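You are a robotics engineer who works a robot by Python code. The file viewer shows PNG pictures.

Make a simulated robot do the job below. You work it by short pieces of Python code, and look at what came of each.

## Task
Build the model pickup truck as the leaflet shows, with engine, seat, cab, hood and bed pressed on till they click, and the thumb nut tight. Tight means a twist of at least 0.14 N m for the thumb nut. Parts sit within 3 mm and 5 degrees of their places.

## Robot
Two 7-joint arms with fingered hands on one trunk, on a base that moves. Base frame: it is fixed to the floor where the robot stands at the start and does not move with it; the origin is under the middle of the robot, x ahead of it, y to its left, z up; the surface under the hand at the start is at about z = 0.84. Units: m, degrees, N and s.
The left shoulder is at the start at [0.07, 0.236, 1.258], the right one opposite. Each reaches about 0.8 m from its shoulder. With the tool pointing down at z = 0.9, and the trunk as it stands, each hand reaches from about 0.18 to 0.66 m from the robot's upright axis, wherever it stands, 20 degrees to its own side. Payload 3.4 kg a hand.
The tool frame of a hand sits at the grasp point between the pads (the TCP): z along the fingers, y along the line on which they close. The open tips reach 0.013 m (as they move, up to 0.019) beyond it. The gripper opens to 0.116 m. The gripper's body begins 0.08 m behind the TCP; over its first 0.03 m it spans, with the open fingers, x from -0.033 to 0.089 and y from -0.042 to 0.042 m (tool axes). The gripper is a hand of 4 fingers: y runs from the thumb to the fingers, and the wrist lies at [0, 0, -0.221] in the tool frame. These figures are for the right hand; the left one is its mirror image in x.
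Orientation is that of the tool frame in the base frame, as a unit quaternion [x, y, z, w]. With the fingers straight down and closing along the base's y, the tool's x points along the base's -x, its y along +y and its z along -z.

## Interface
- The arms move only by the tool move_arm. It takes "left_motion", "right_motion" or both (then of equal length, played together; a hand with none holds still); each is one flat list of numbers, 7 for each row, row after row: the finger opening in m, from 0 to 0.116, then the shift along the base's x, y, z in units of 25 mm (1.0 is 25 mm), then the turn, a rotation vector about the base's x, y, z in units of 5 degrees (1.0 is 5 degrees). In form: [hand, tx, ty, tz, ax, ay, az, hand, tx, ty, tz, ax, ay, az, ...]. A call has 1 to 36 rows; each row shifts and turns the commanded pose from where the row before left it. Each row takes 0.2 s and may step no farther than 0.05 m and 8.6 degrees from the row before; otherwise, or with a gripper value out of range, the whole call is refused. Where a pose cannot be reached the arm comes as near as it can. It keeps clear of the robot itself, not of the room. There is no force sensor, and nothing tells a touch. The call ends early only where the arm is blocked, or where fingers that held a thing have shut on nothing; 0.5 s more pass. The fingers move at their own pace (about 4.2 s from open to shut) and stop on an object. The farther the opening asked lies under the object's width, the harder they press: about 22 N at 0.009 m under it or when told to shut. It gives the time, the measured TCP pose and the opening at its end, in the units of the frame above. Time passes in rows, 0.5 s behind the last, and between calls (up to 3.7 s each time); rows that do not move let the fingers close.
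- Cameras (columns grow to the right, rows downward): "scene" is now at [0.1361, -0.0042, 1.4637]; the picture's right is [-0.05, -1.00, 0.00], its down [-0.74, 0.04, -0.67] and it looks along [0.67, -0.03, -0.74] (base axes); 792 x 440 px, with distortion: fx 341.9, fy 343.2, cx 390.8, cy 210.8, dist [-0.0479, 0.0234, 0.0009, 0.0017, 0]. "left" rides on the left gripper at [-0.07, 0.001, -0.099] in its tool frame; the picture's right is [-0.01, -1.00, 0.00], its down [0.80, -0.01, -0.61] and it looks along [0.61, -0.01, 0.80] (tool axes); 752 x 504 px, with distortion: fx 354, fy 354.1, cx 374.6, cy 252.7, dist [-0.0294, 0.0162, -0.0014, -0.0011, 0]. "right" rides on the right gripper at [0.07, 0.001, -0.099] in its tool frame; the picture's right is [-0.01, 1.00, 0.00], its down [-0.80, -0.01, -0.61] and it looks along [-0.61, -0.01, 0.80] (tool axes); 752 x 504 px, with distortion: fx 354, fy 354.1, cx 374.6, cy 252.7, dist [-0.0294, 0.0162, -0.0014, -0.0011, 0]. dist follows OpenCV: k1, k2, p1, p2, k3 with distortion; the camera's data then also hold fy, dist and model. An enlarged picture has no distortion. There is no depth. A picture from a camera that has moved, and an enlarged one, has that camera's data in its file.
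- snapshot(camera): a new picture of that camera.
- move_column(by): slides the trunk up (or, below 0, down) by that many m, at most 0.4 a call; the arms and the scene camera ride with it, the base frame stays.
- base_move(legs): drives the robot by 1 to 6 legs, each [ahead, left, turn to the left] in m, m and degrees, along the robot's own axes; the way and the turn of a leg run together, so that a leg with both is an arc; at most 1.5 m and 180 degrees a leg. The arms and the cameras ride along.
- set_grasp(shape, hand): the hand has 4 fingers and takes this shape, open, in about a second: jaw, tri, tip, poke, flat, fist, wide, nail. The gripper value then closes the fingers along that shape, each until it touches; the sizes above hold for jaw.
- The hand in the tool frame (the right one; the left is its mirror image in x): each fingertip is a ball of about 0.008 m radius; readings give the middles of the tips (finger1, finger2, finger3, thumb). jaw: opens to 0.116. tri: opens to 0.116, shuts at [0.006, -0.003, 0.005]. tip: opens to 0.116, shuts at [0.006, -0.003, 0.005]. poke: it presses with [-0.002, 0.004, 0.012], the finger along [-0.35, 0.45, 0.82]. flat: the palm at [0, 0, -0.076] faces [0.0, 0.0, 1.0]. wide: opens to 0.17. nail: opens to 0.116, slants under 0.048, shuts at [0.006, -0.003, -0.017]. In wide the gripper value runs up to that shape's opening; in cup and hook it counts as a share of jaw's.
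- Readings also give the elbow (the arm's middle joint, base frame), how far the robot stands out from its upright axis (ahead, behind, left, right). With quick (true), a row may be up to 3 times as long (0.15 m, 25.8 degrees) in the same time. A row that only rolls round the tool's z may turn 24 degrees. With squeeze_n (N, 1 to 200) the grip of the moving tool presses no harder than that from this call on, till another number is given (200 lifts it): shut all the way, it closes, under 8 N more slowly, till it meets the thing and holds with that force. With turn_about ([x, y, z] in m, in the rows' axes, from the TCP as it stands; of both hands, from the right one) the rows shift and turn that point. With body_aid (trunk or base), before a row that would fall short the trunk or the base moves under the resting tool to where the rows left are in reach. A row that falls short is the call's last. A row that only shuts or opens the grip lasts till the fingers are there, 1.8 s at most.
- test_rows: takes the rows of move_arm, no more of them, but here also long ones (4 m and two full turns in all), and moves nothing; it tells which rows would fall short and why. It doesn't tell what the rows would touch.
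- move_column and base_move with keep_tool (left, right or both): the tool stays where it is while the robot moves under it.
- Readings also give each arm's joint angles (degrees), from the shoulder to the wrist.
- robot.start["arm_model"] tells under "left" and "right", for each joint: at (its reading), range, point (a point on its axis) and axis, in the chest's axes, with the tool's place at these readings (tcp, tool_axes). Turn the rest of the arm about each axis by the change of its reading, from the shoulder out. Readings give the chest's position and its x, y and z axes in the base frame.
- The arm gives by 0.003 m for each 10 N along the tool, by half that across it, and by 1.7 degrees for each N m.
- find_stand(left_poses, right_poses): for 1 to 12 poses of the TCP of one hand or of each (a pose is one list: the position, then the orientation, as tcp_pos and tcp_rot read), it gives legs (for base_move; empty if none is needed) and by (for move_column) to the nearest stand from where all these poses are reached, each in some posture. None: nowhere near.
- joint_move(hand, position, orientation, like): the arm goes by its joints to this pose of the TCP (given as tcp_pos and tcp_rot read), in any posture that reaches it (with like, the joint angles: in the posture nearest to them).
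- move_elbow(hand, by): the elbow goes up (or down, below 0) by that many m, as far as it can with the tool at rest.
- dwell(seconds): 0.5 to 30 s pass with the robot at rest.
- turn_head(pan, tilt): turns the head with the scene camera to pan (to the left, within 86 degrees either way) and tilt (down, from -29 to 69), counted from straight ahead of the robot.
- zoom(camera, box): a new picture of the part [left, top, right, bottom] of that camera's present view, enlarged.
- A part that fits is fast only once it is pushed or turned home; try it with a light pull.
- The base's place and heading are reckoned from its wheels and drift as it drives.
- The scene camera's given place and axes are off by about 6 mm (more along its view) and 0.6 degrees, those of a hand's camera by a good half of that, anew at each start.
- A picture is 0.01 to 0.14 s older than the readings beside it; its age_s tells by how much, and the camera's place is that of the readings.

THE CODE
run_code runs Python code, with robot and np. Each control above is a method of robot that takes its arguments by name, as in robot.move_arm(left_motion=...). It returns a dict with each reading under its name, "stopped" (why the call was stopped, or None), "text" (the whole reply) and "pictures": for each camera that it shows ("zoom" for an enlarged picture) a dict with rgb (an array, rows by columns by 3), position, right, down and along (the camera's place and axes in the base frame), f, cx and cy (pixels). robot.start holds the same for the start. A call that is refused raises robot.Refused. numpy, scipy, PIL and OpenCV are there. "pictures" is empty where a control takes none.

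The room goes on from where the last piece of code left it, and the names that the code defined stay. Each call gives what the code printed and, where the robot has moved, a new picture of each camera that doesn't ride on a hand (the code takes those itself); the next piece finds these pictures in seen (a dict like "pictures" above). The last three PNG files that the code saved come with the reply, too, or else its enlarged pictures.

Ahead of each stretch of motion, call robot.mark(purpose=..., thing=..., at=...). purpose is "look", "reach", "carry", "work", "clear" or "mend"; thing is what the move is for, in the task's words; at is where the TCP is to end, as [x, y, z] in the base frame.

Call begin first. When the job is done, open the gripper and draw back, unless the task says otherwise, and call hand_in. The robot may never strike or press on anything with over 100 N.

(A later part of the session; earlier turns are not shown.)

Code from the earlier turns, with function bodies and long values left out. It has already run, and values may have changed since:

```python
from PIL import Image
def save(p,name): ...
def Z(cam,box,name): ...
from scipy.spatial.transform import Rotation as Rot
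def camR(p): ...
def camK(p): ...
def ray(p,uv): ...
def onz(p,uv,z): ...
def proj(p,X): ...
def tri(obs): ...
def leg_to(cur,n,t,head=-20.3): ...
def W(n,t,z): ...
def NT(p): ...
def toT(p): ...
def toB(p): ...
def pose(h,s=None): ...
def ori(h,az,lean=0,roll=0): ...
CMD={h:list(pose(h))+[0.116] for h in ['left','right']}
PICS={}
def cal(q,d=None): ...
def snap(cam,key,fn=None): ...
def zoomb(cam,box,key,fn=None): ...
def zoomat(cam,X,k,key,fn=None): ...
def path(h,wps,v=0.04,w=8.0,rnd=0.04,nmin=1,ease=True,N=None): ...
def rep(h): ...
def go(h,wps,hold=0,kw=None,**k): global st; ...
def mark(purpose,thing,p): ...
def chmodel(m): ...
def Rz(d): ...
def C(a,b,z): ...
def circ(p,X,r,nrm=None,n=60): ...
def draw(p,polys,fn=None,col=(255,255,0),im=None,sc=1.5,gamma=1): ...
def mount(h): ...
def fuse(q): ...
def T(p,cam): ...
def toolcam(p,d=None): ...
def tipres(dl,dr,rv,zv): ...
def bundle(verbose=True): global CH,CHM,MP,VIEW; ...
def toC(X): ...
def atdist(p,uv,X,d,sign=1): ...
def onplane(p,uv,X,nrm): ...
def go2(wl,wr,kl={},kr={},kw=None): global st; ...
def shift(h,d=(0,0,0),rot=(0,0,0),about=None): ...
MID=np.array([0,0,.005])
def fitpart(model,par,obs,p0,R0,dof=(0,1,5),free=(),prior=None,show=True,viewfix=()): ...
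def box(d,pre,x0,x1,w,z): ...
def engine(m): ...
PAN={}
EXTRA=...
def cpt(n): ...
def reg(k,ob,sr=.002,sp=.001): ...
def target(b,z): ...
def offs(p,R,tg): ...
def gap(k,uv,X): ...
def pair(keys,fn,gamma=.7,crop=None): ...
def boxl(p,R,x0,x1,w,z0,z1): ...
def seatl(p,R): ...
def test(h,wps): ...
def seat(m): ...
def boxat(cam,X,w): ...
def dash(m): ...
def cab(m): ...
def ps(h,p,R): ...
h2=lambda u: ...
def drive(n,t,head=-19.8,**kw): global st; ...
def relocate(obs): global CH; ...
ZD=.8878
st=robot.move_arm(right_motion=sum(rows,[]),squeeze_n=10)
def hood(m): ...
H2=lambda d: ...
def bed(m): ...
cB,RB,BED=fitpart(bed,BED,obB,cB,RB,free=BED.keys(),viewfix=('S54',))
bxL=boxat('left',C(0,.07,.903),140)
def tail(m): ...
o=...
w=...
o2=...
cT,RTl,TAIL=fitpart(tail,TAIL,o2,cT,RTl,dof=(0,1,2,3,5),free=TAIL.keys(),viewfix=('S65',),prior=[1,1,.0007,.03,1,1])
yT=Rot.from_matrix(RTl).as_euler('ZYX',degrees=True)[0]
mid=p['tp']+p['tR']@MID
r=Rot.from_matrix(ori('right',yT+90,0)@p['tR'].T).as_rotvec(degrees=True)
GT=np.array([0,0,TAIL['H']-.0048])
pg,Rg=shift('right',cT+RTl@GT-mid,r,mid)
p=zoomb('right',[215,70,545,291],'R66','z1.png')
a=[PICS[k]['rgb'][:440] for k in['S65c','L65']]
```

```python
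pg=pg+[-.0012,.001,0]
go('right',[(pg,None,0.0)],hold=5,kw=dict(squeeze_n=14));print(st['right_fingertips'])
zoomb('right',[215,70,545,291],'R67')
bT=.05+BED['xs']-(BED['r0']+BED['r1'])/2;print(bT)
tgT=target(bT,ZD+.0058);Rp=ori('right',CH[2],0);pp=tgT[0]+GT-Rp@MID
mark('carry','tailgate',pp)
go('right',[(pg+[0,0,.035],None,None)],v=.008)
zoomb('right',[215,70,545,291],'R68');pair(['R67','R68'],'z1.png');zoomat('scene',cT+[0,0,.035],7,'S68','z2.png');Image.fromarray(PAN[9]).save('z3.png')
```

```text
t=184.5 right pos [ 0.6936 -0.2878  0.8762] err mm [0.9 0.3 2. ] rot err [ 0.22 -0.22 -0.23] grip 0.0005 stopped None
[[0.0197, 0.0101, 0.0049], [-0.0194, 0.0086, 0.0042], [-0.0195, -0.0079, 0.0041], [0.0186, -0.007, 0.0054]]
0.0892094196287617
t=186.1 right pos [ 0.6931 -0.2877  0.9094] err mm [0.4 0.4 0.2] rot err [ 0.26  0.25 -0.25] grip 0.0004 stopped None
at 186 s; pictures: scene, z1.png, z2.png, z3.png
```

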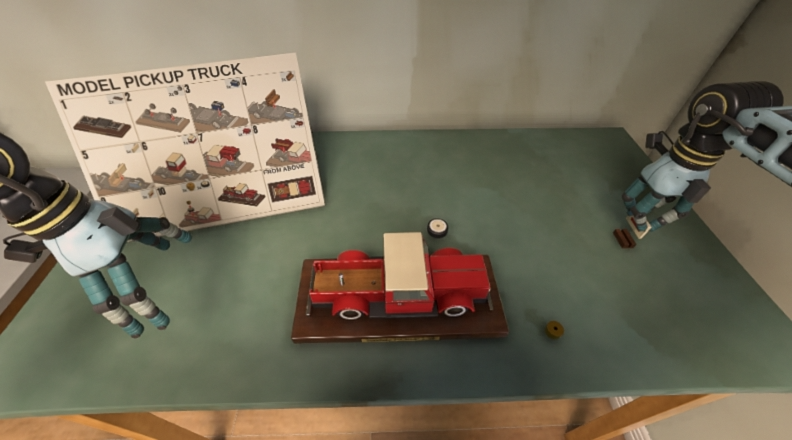

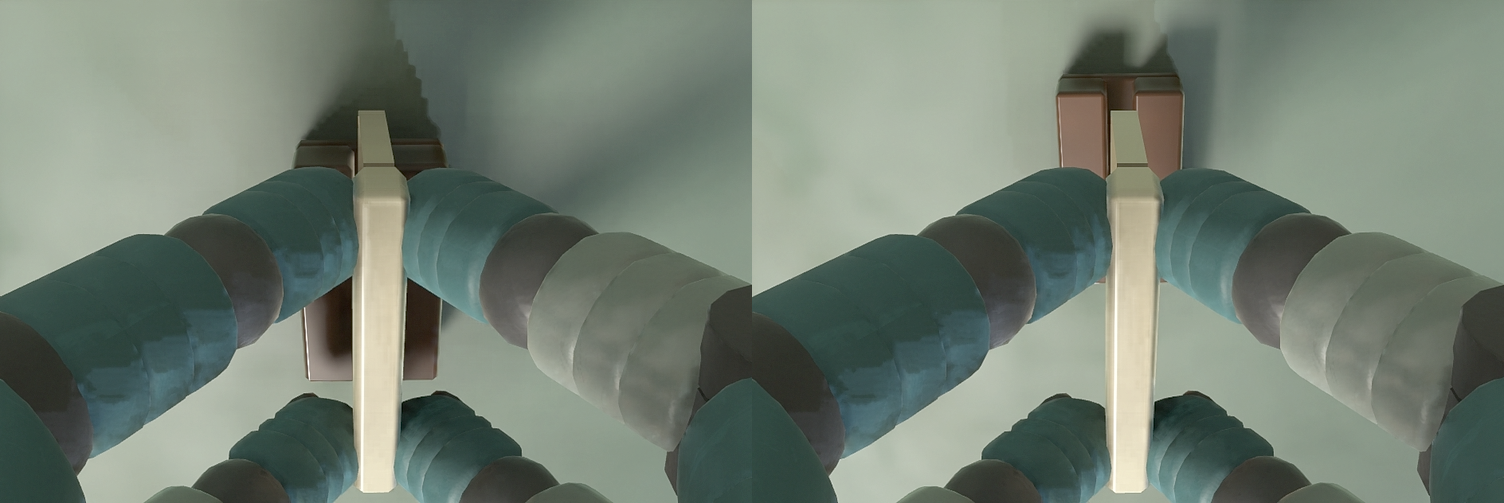

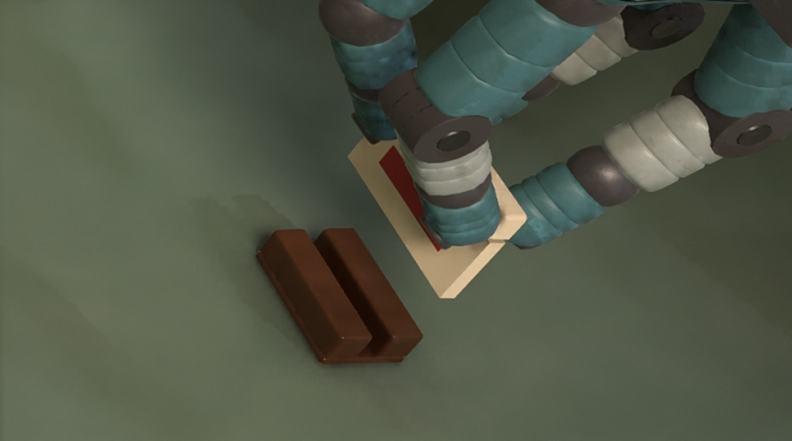

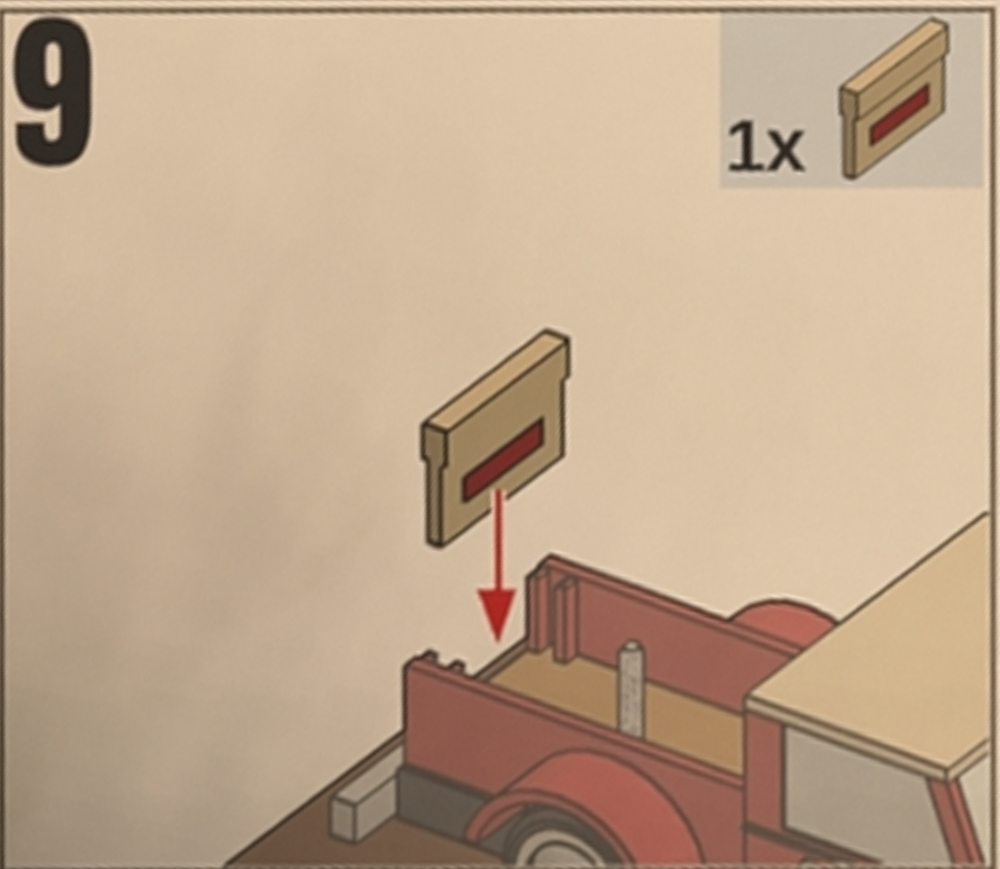

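```python
go('right',[([.685,-.25,1.0],None,None),([.64,.12,1.025],None,None),(pp+[0,-.004,.08],Rp,None),(pp+[0,0,.028],None,None)],v=.042,rnd=.035)
zoomb('right',[215,30,545,251],'R69');pair(['R69'],'z1.png');zoomat('scene',C(0,.07,.915),7,'S69');pair(['S69'],'z2.png');bxL=boxat('left',C(0,.088,.918),140);zoomb('left',bxL,'L69');pair(['L69'],'z3.png')
```

```text
t=191.0 right pos [0.5884 0.291  0.9573] err mm [ 0.8 -1.3  3.5] rot err [ 0.09  0.13 -0.12] grip 0.0004 stopped None
at 191 s; pictures: scene, z1.png, z2.png, z3.png
```

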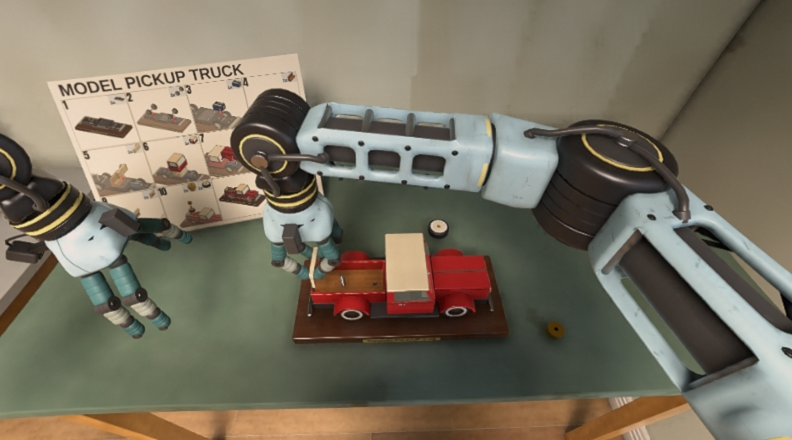

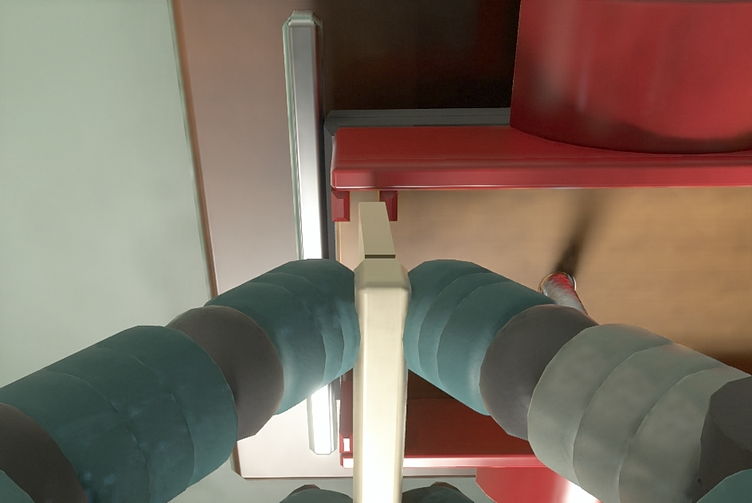

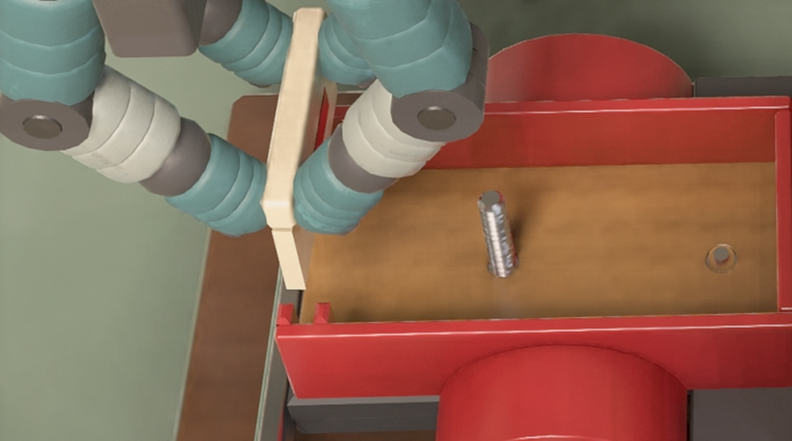

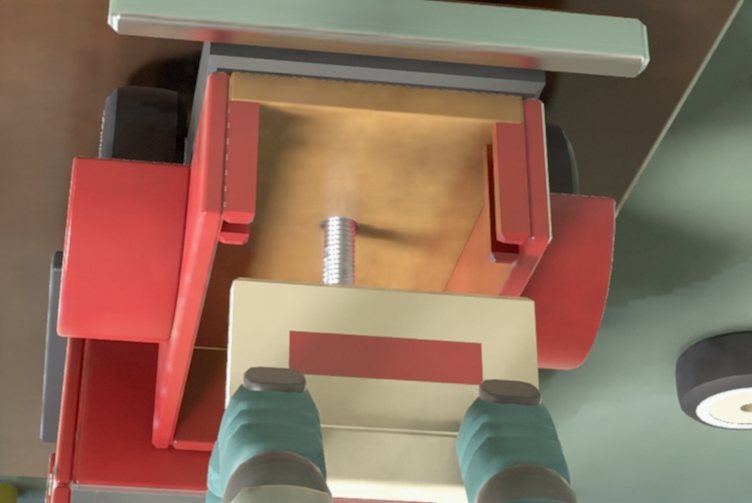

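```python
for k,v in bed(BED).items(): EXTRA['B'+k]=(v[1],.05+BED['xs']-v[0],ZD+v[2])
reg('R69',dict(Btrl=(331,171),Bbrl=(337,127),Btrr=(341,466),Brrl=(340,205),Brfl=(389,205),Bhs=(559,288)))
SREG=dict(Btrr=(276,336),Bbrr=(296,397),Brrr=(286,313),Brfr=(323,311),screw=(490,199),bed=(721,255),Btfl=(789,97));reg('S69',SREG)
LREG=dict(Bbrr=(211,72),Bbrl=(543,99),Btrr=(202,211),Btrl=(552,237),Btfr=(153,443));reg('L69',LREG)
ob={'R69':dict(brl=(359,202),bfl=(385,202),mrl=(363,255),mfl=(394,255),kl=(382,296)),'S69':dict(brr=(286,289),bfr=(304,289),mrr=(272,230),mfr=(291,229),kr=(278,203),kl=(309,9)),'L69':dict(brr=(232,279),brl=(534,298))}
pT,RTl,TAIL=fitpart(tail,TAIL,ob,tgT[0]+[0,0,.03],tgT[1],dof=range(6),free=['W','h','kw','H']);d,r=offs(pT,RTl,tgT)
P,R=shift('right',[d[0],d[1],d[2]+.0235],r,pT)
go('right',[(P,R,None)],v=.0025,w=1.2,ease=False)
zoomb('right',[215,30,545,251],'R70');pair(['R70'],'z1.png');zoomat('scene',C(0,.07,.915),7,'S70');pair(['S70'],'z2.png');zoomb('left',bxL,'L70');pair(['L70'],'z3.png')
```

```text
R69 reg [-0.3 -0.3 -1.2 -0.  -1.2  1.5] rms 1.58 Bhs 2.9
S69 reg [ 0.5 -1.1 -3.2 -0.3  0.1  0.1] rms 1.2 bed 2.4
L69 reg [ 0.3  0.9 -2.6 -0.1 -0.6  1.4] rms 1.4 Btfr 2.0
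pos [0.5892 0.2916 0.9246] ypr [-91.57   1.97  -0.63] {'W': 25.4, 'h': 23.7, 'kw': 23.9, 'H': 33.1} sd [0.1 0.1 0.2 5.  3.6 2.9 0.1 0.3 0.2 0.4]
   R69 rms 0.69 max kl 1.4
   S69 rms 1.55 max kr 3.9
   L69 rms 0.85 max brl 1.4
to go mm [ -1.57   0.63 -30.96] deg [-1.98 -0.59  1.25]
t=192.4 right pos [0.5867 0.2936 0.9479] err mm [ 1.  -0.3  1.6] rot err [-0.01  0.   -0.45] grip 0.0004 stopped None
at 192 s; pictures: scene, z1.png, z2.png, z3.png
```

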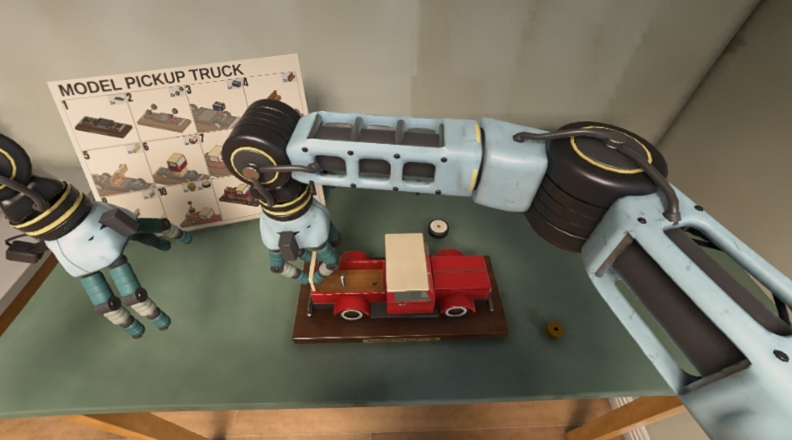

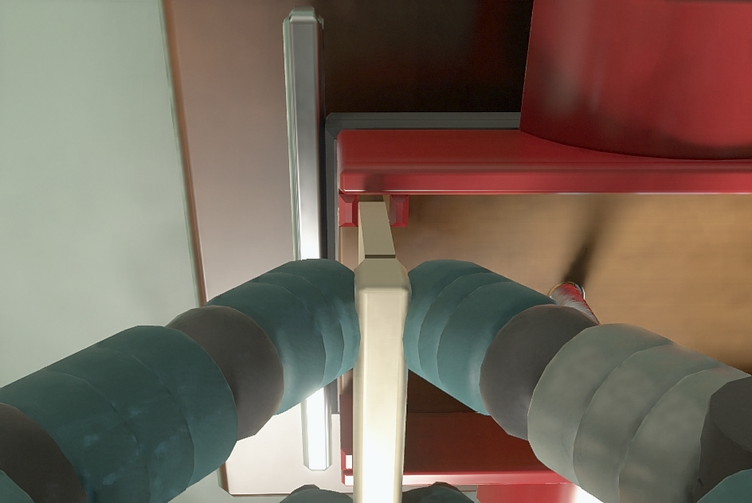

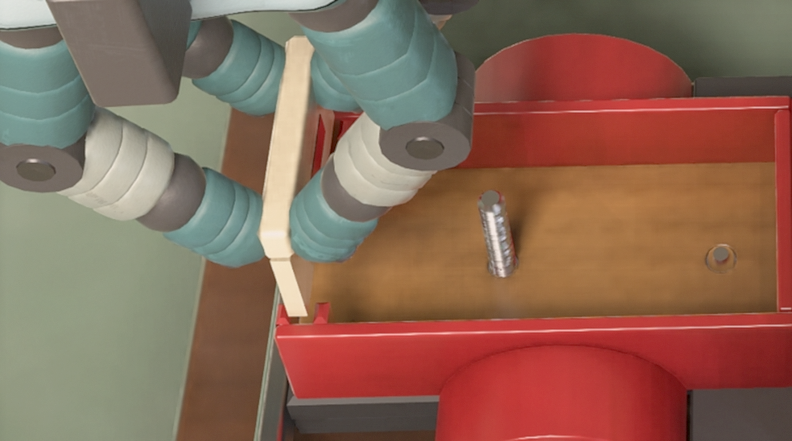

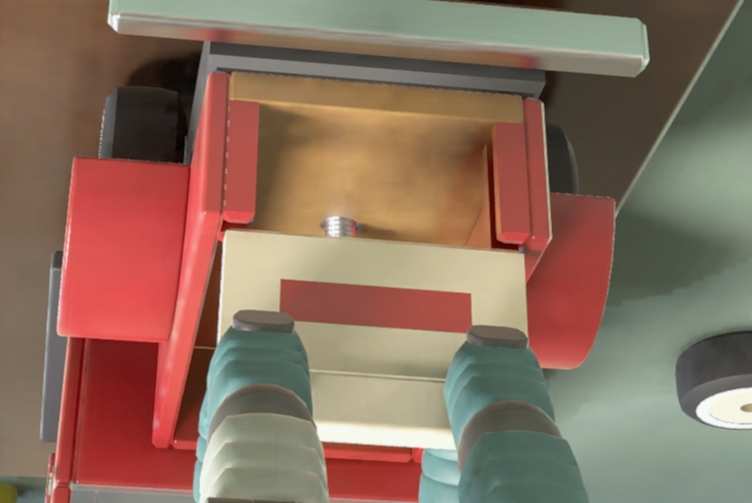

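```python
reg('R70',dict(Btrl=(339,174),Bbrl=(340,130),Btrr=(343,484),Brrl=(348,210),Brfl=(399,211),Bhs=(567,297)));reg('S70',SREG);reg('L70',LREG)
ob={'R70':ob['R69'],'S70':dict(brr=(288,317),bfr=(306,317),mrr=(269,259),mfr=(289,259),kr=(276,232),kl=(300,37)),'L70':dict(brr=(225,230),brl=(524,252))}
pT,RTl,_=fitpart(tail,TAIL,ob,tgT[0]+[0,0,.023],tgT[1],dof=range(6));d,r=offs(pT,RTl,tgT)
if np.abs(d[:2]).max()<.001 and np.abs(r).max()<1:
    P,R=shift('right',[d[0]*.7,d[1]*.7,-.0005],r*.5,pT)
    go('right',[(P,R,None),(P+[0,0,-.0065],None,None)],v=.0012,rnd=.0003,ease=False)
    zoomb('right',[215,30,545,251],'R71');pair(['R70','R71'],'z1.png');zoomb('left',bxL,'L71');pair(['L70','L71'],'z3.png')
```

```text
R70 reg [-0.8 -0.9 -0.9 -0.4 -0.9  0.1] rms 1.53 Btrl 2.9
S70 reg [ 0.5 -1.1 -3.2 -0.3  0.1  0.1] rms 1.2 bed 2.4
L70 reg [ 0.3  0.9 -2.6 -0.1 -0.6  1.4] rms 1.4 Btfr 2.0
pos [0.5876 0.2928 0.9166] ypr [-90.62  -0.09   0.11] {} sd [0.1 0.1 0.1 5.  3.2 3. ]
   R70 rms 0.64 max kl 1.1
   S70 rms 1.65 max kr 3.8
   L70 rms 0.39 max brr 0.5
to go mm [  0.05  -0.52 -23.  ] deg [0.09 0.11 0.32]
t=193.8 right pos [0.5869 0.2924 0.9414] err mm [ 1.2 -1.1  2.1] rot err [-0.03 -0.16 -0.14] grip 0.0005 stopped None
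at 194 s; pictures: scene, z1.png, z3.png
```

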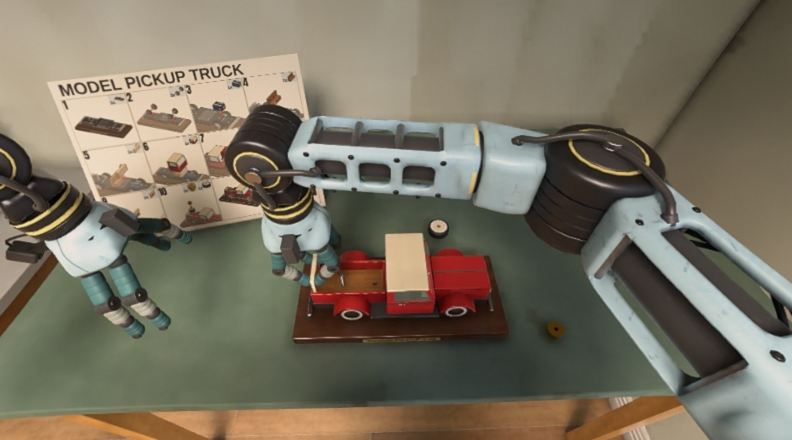

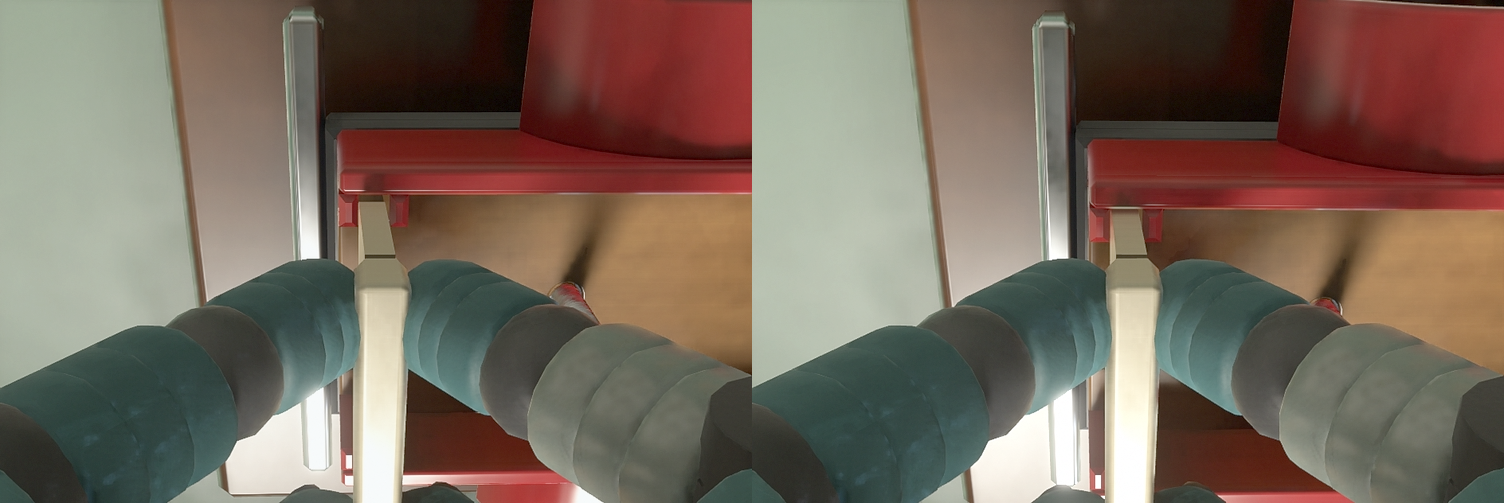

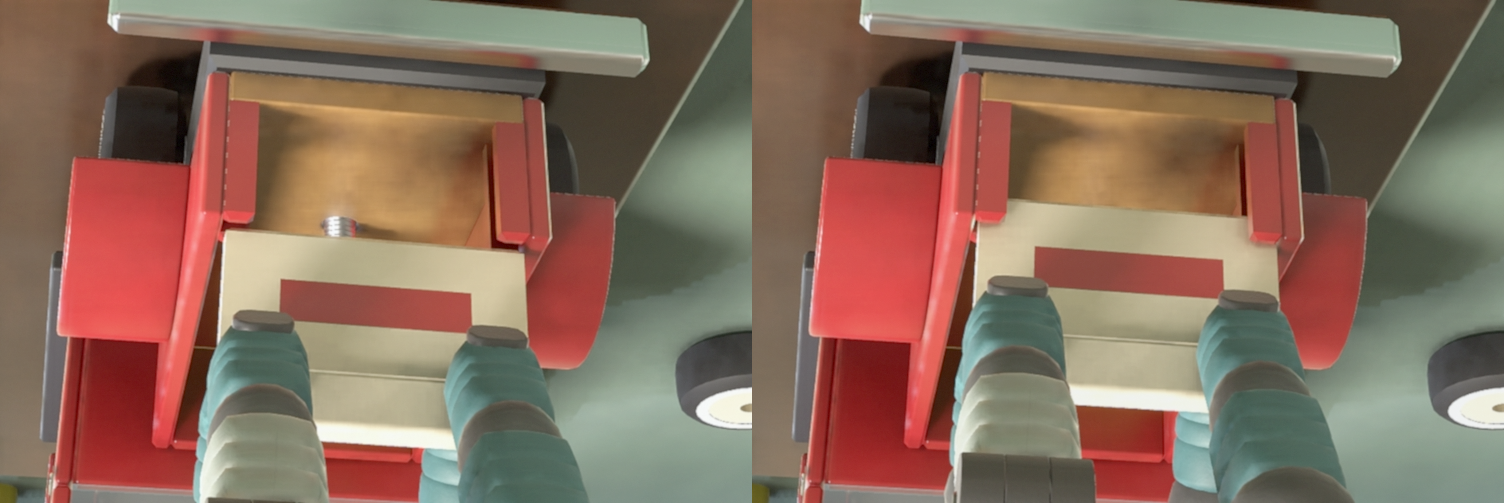

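```python
go('right',[(CMD['right'][0]+[0,-.0002,-.0158],None,None)],v=.0025,ease=False)
zoomb('left',bxL,'L72')
mark('clear','tailgate',CMD['right'][0]+[0,0,.06])
go('right',[(None,None,0.02)],kw=dict(squeeze_n=200))
zoomb('left',bxL,'L73');pair(['L72','L73'],'z1.png');zoomat('scene',np.array([.72,.085,.85]),10,'S73s');zoomat('left',np.array([.72,.085,.85]),10,'L73s')
zoomat('scene',np.array([.51,-.07,.85]),10,'S73n');zoomat('left',np.array([.51,-.07,.85]),12,'L73n')
def row(keys,fn,g=.7):
    a=[PICS[k]['rgb'] for k in keys];H=max(x.shape[0] for x in a);a=[np.pad(x,((0,H-x.shape[0]),(0,0),(0,0))) for x in a]
    Image.fromarray((255*(np.hstack(a)/255.)**g).astype(np.uint8)).save(fn)
row(['S73s','L73s'],'z2.png');row(['S73n','L73n'],'z3.png')
```

```text
t=195.5 right pos [0.5863 0.2927 0.926 ] err mm [ 0.5 -0.6  2.5] rot err [-0.03 -0.16 -0.14] grip 0.0005 stopped None
t=196.7 right pos [0.5852 0.2929 0.9262] err mm [-0.5 -0.3  2.7] rot err [-0.03 -0.16 -0.14] grip 0.0211 stopped None
at 197 s; pictures: scene, z1.png, z2.png, z3.png
```

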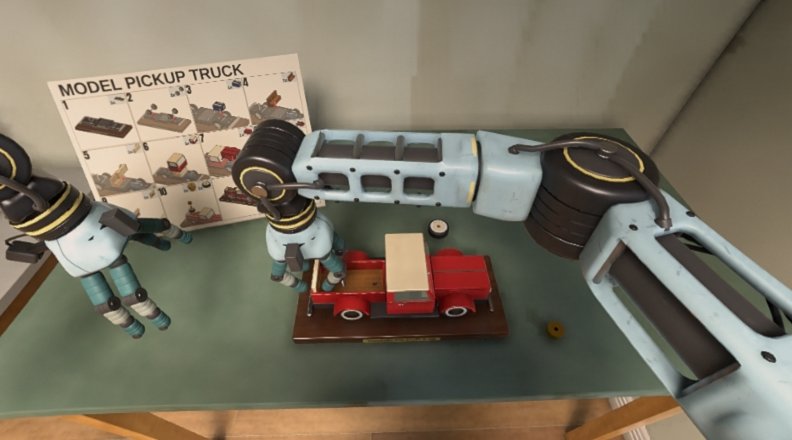

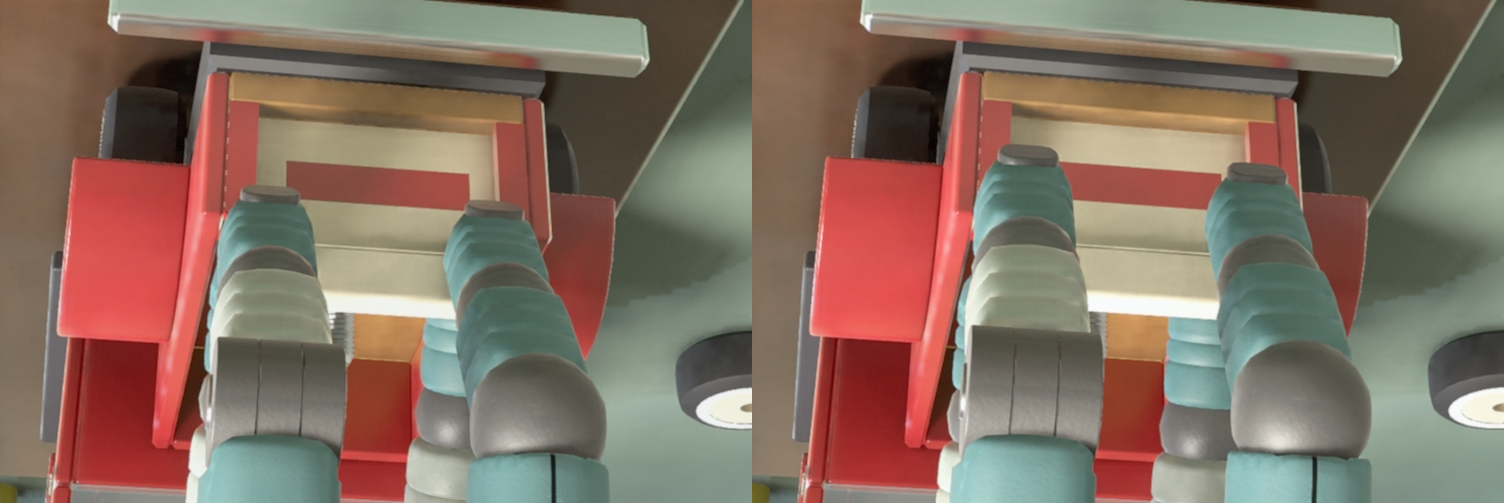

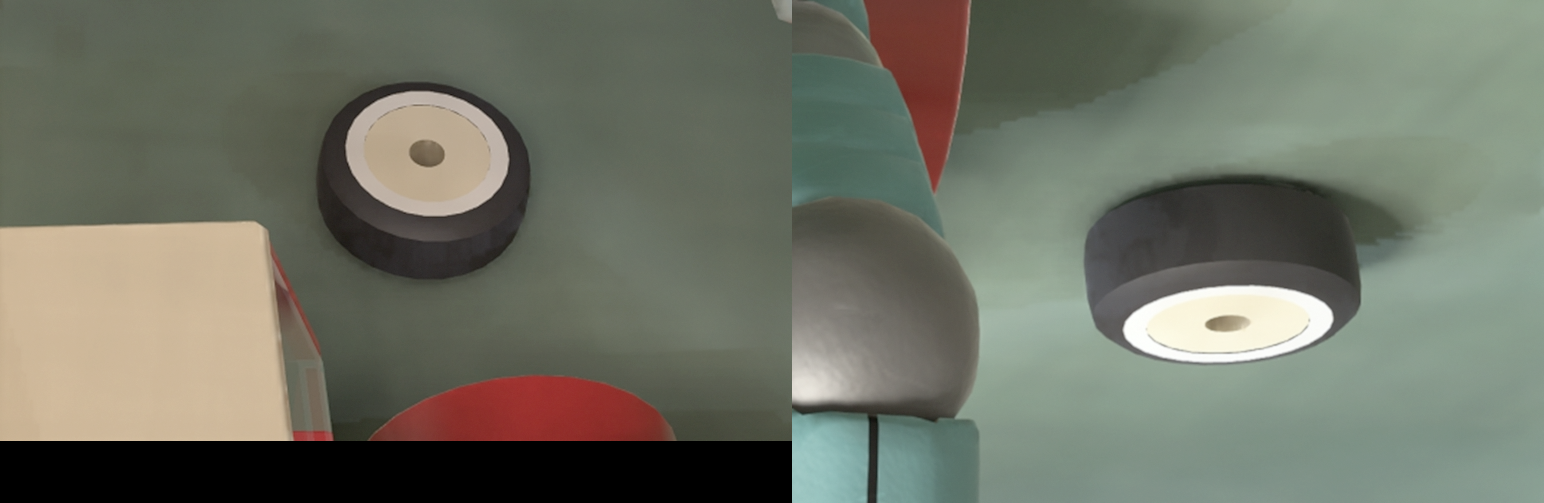

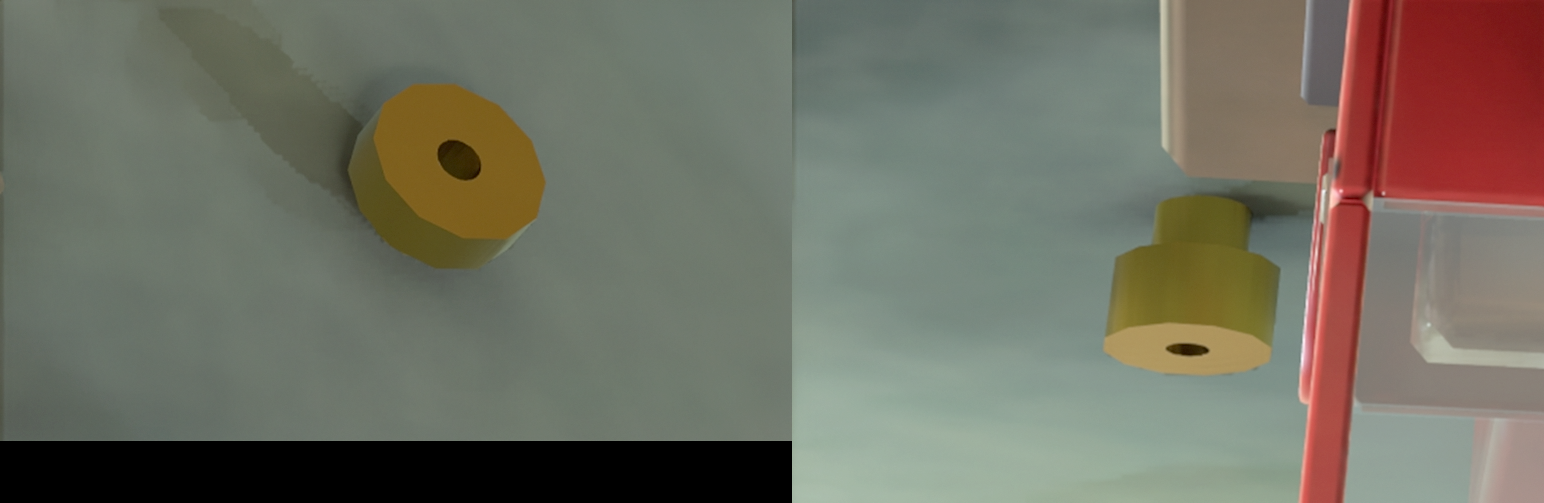

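```python
tW,e=tri([(PICS['S73s'],(427,153)),(PICS['L73s'],(436,324))]);print(tW,e,onz(PICS['S73s'],(427,153),.856))
tN,e=tri([(PICS['S73n'],(459,160)),(PICS['L73n'],(396,350))]);print(tN,e)
tW=onz(PICS['S73s'],(427,153),.856)
Rg=ori('right',CH[2],0);pg=np.array([tW[0],tW[1],.8405+.0105])-Rg@MID
mark('reach','spare wheel',pg)
go('right',[(CMD['right'][0]+[0,0,.06],None,.025),([.69,.21,.985],Rg,.04),(pg+[0,0,.085],None,.046),(pg+[0,0,.028],None,None)],v=.03,rnd=.03)
zoomb('right',[265,70,495,224],'R74');pair(['R74'],'z1.png');zoomat('scene',tW,10,'S74s');zoomat('left',tW,10,'L74s');row(['S74s','L74s'],'z2.png');zoomb('left',bxL,'L74');zoomat('scene',C(0,.07,.915),7,'S74');row(['S74','L74'],'z3.png')
```

```text
[0.7315 0.0774 0.8573] [0.0004036466705998395, 0.00040364667059955534] [0.7321 0.0771 0.856 ]
[ 0.5143 -0.078   0.8622] [0.0002180461232798808, 0.00021804612327989164]
t=200.3 right pos [0.7344 0.0763 0.8848] err mm [ 2.3 -0.8  0.8] rot err [-0.15  0.21 -0.12] grip 0.0451 stopped None
at 200 s; pictures: scene, z1.png, z2.png, z3.png
```

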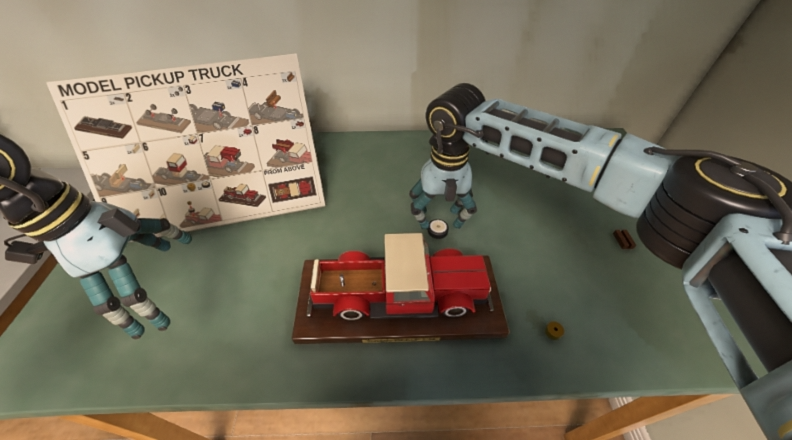

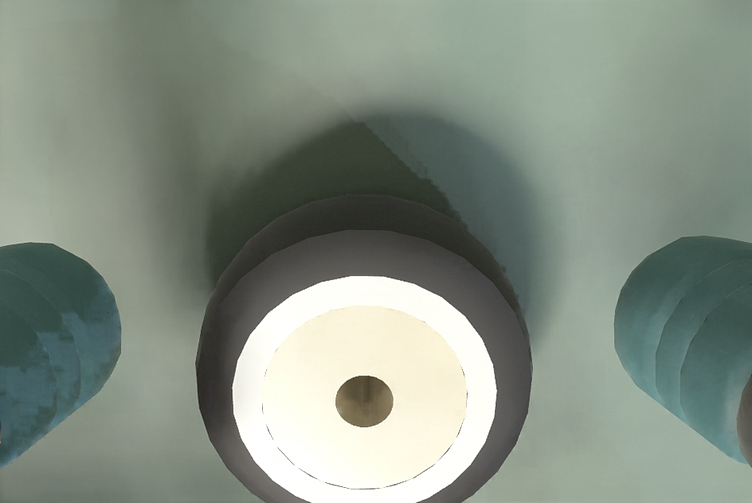

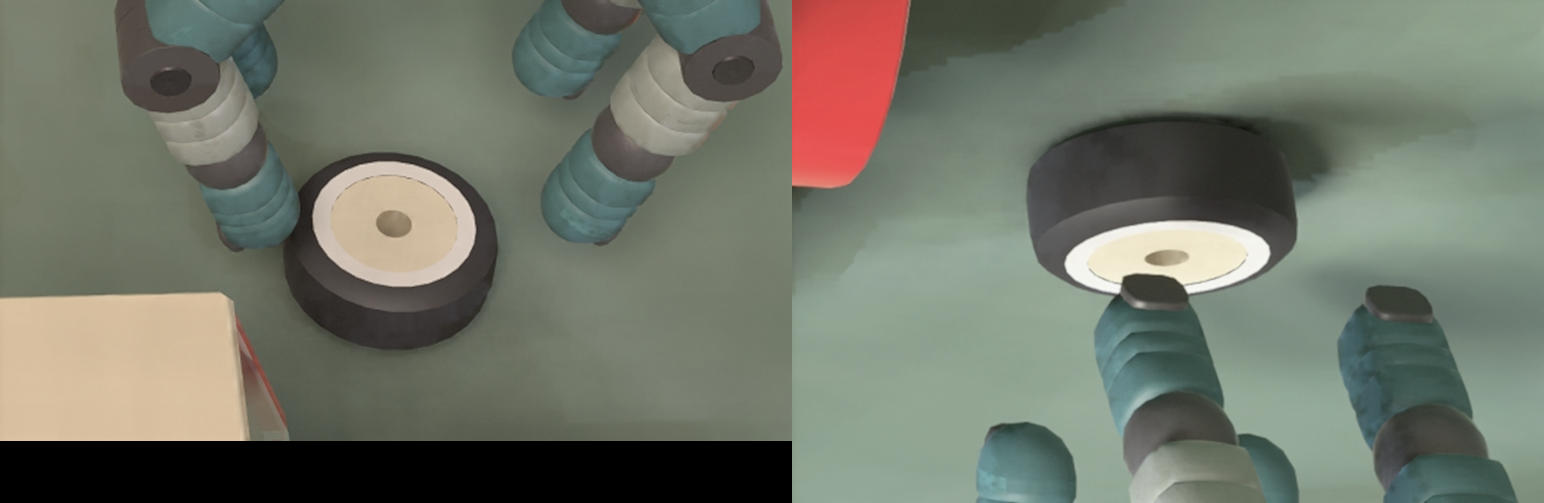

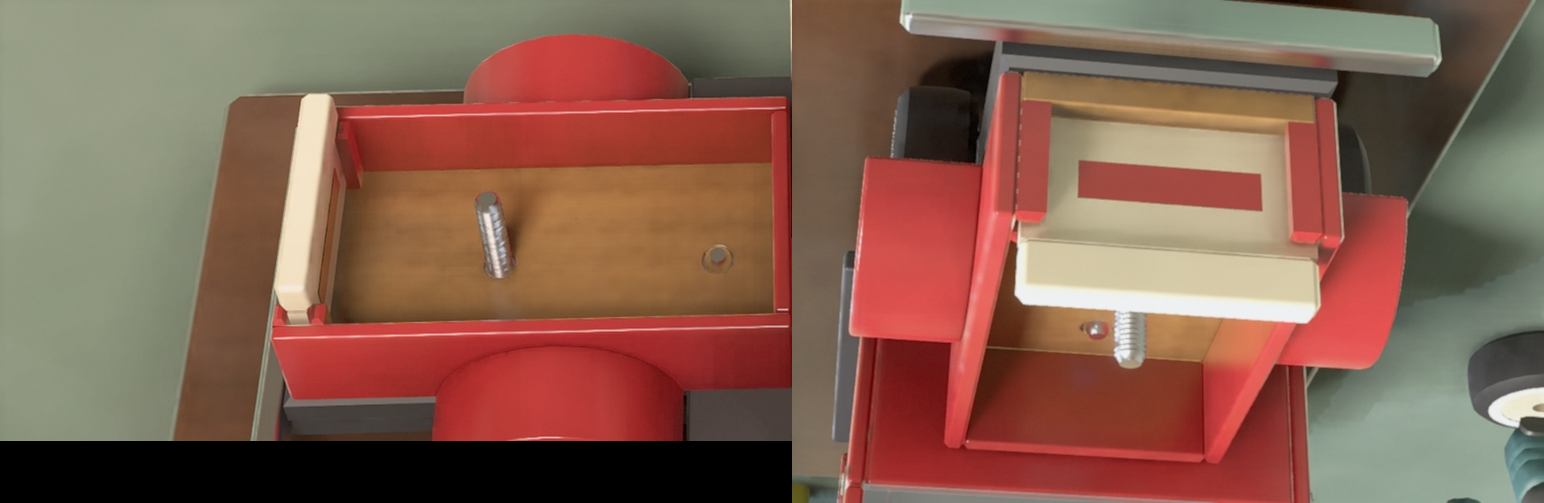

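```python
reg('S74',{k:(u-3,v+1) for k,(u,v) in SREG.items()});reg('L74',LREG)
pT,RTl,_=fitpart(tail,TAIL,{'L74':dict(mrr=(229,237),mrl=(521,256)),'S74':dict(kr=(296,289),kl=(318,95))},tgT[0],tgT[1],dof=(0,1,2,5));offs(pT,RTl,tgT)
tW,e=tri([(PICS['R74'],(364,401)),(PICS['S74s'],(393,224)),(PICS['L74s'],(374,258))]);print(tW,e)
p=PICS['R74'];tW=onz(p,(364,401),tW[2]);print(tW,'dia',np.linalg.norm(onz(p,(196,368),.853)-onz(p,(533,368),.853)),'hole',np.linalg.norm(onz(p,(335,401),tW[2])-onz(p,(393,401),tW[2])),'white',np.linalg.norm(onz(p,(232,392),tW[2])-onz(p,(496,392),tW[2])))
mid=p['tp']+p['tR']@MID;print(mid-tW)
pg,Rg=shift('right',np.array([tW[0],tW[1],.8405+.0108])-mid)
go('right',[(pg+[0,0,.012],None,None),(pg,None,.038)],v=.01,rnd=.005)
p=zoomb('right',[250,130,510,304],'R75');pair(['R75'],'z1.png');zoomat('scene',tW,10,'S75s');zoomat('left',tW,10,'L75s');row(['S75s','L75s'],'z2.png')
```

```text
S74 reg [ 0.5 -1.2 -3.4 -0.3  0.1 -0. ] rms 1.22 bed 2.5
L74 reg [ 0.3  0.9 -2.6 -0.  -0.6  1.4] rms 1.4 Btfr 2.0
pos [0.5878 0.2917 0.8935] ypr [-89.3   0.    0. ] {} sd [0.3 0.2 0.2 6.8]
   L74 rms 2.44 max mrl 3.5
   S74 rms 2.14 max kl 3.3
to go mm [-0.2   0.51  0.15] deg [ 0.    0.   -1.01]
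[0.7326 0.0773 0.8559] [0.0008269830448623007, 0.0009327283980137379, 0.00023195017913737795]
[0.7326 0.0765 0.8559] dia 0.04102400562395145 hole 0.007034922121188359 white 0.03185053466148394
[ 0.002  -0.0002  0.0245]
t=201.8 right pos [0.7312 0.0774 0.8572] err mm [1.1 0.  2.3] rot err [-0.13  0.09 -0.12] grip 0.037 stopped None
at 202 s; pictures: scene, z1.png, z2.png
```

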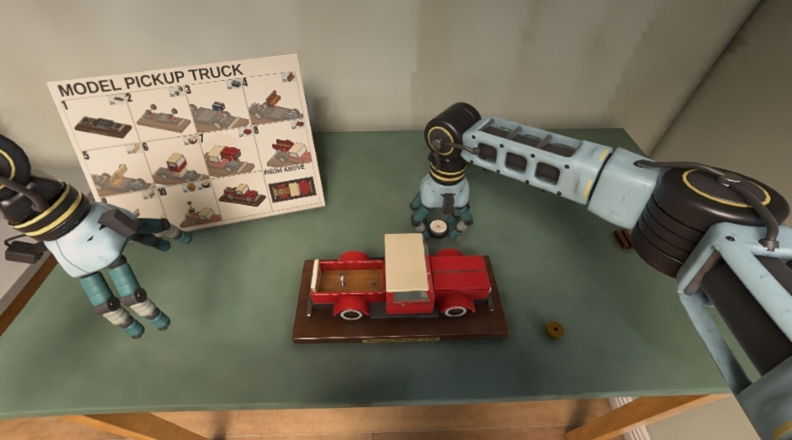

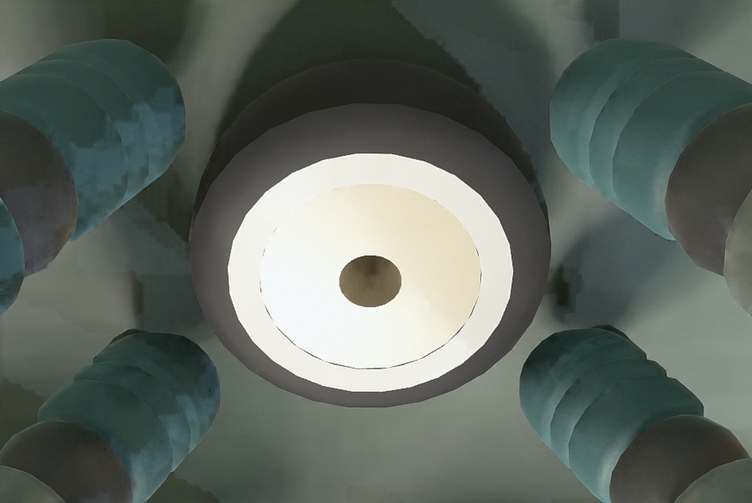

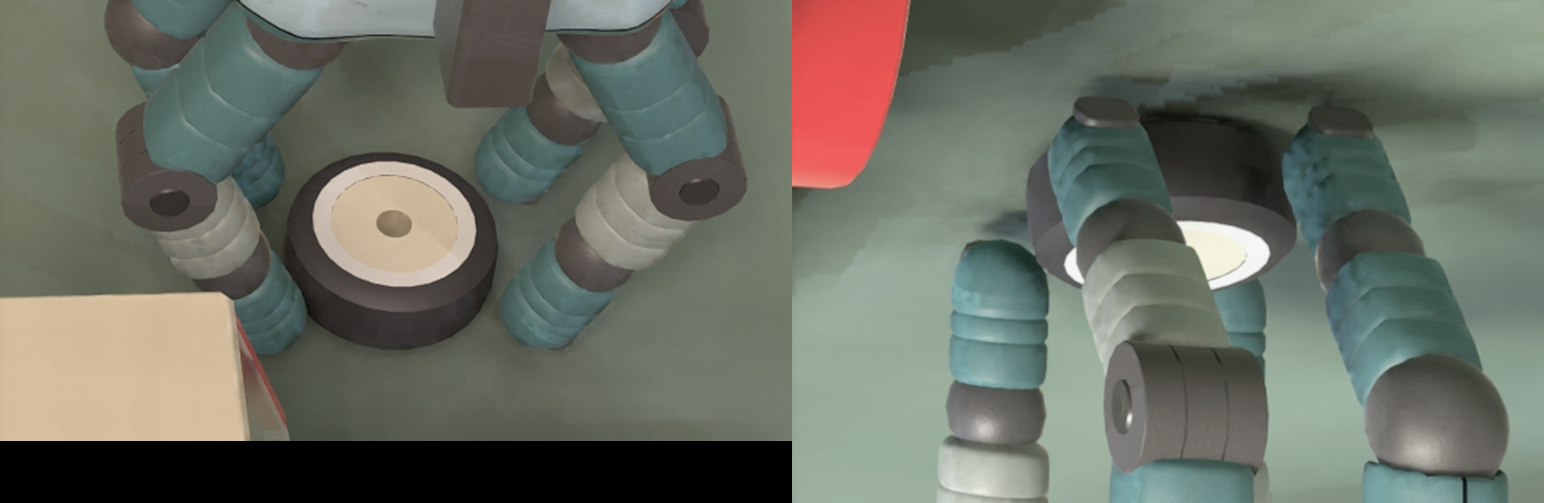

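```python
e=onz(p,(370,281),tW[2])-(p['tp']+p['tR']@MID);print(e)
pg=pg+[e[0]*.7,e[1]*.7,-.0014]
go('right',[(pg,None,0.012)],hold=5,kw=dict(squeeze_n=8));print(st['right_fingertips'])
zoomb('right',[250,130,510,304],'R76')
pp=C(0,.05,.9217+.0105)-Rg@MID
mark('carry','spare wheel',pp+[0,0,-.012])
go('right',[(pg+[0,0,.02],None,None)],v=.008)
zoomb('right',[250,130,510,304],'R77');pair(['R76','R77'],'z1.png');zoomat('left',tW+[0,0,.015],10,'L77s');row(['L77s'],'z2.png');print(st['right_fingertips'])
```

```text
[ 0.0007 -0.0001  0.0041]
t=203.5 right pos [0.7318 0.078  0.8558] err mm [1.2 0.8 2.3] rot err [-0.13  0.09 -0.12] grip 0.0242 stopped None
[[0.0198, 0.0181, 0.0042], [-0.0191, 0.0183, 0.0043], [-0.0188, -0.0179, 0.0037], [0.019, -0.018, 0.0037]]
t=204.7 right pos [0.7315 0.0755 0.8748] err mm [ 1.  -1.7  1.3] rot err [-0.13  0.09 -0.12] grip 0.0241 stopped None
[[0.0198, 0.0181, 0.0042], [-0.0191, 0.0183, 0.0043], [-0.0188, -0.0179, 0.0037], [0.019, -0.018, 0.0037]]
at 205 s; pictures: scene, z1.png, z2.png
```

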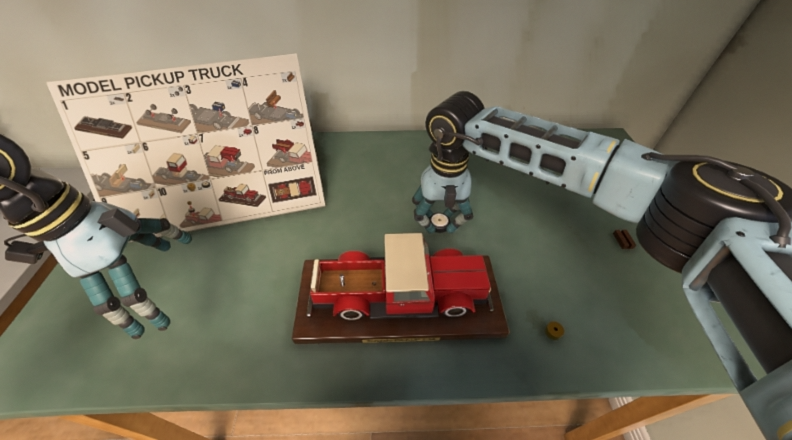

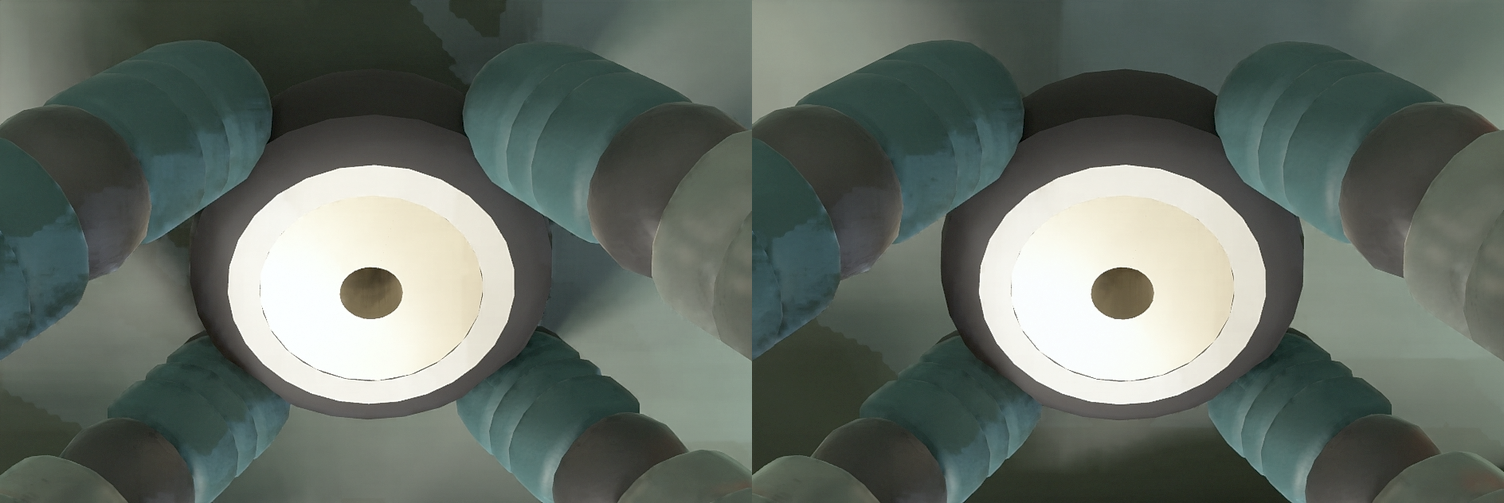

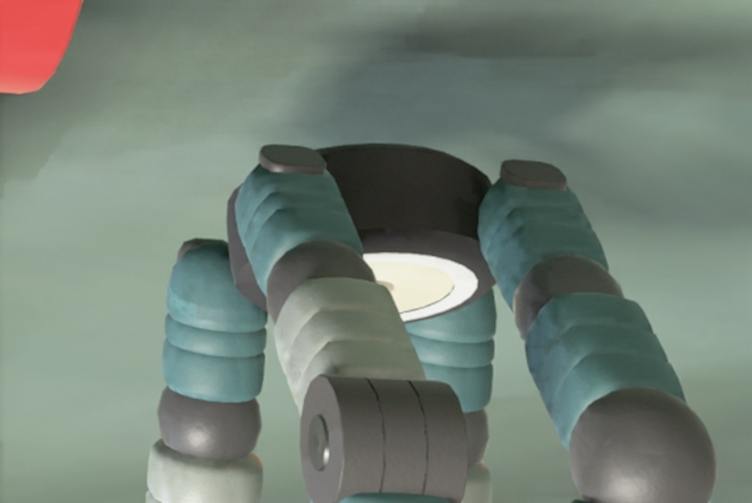

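```python
go('right',[([.73,.10,.97],None,None),([.68,.245,.985],None,None),(pp+[0,.002,.035],None,None),(pp+[-.0007,0,.002],None,None)],v=.03,rnd=.035)
zoomb('right',[205,50,555,304],'R78');pair(['R78'],'z1.png');zoomat('scene',C(0,.07,.915),7,'S78');pair(['S78'],'z2.png');bxL=boxat('left',C(0,.065,.922),140);zoomb('left',bxL,'L78');pair(['L78'],'z3.png')
```

```text
t=208.1 right pos [0.5889 0.2546 0.9392] err mm [2.2 1.6 0. ] rot err [ 0.21  0.15 -0.26] grip 0.0241 stopped None
at 208 s; pictures: scene, z1.png, z2.png, z3.png
```

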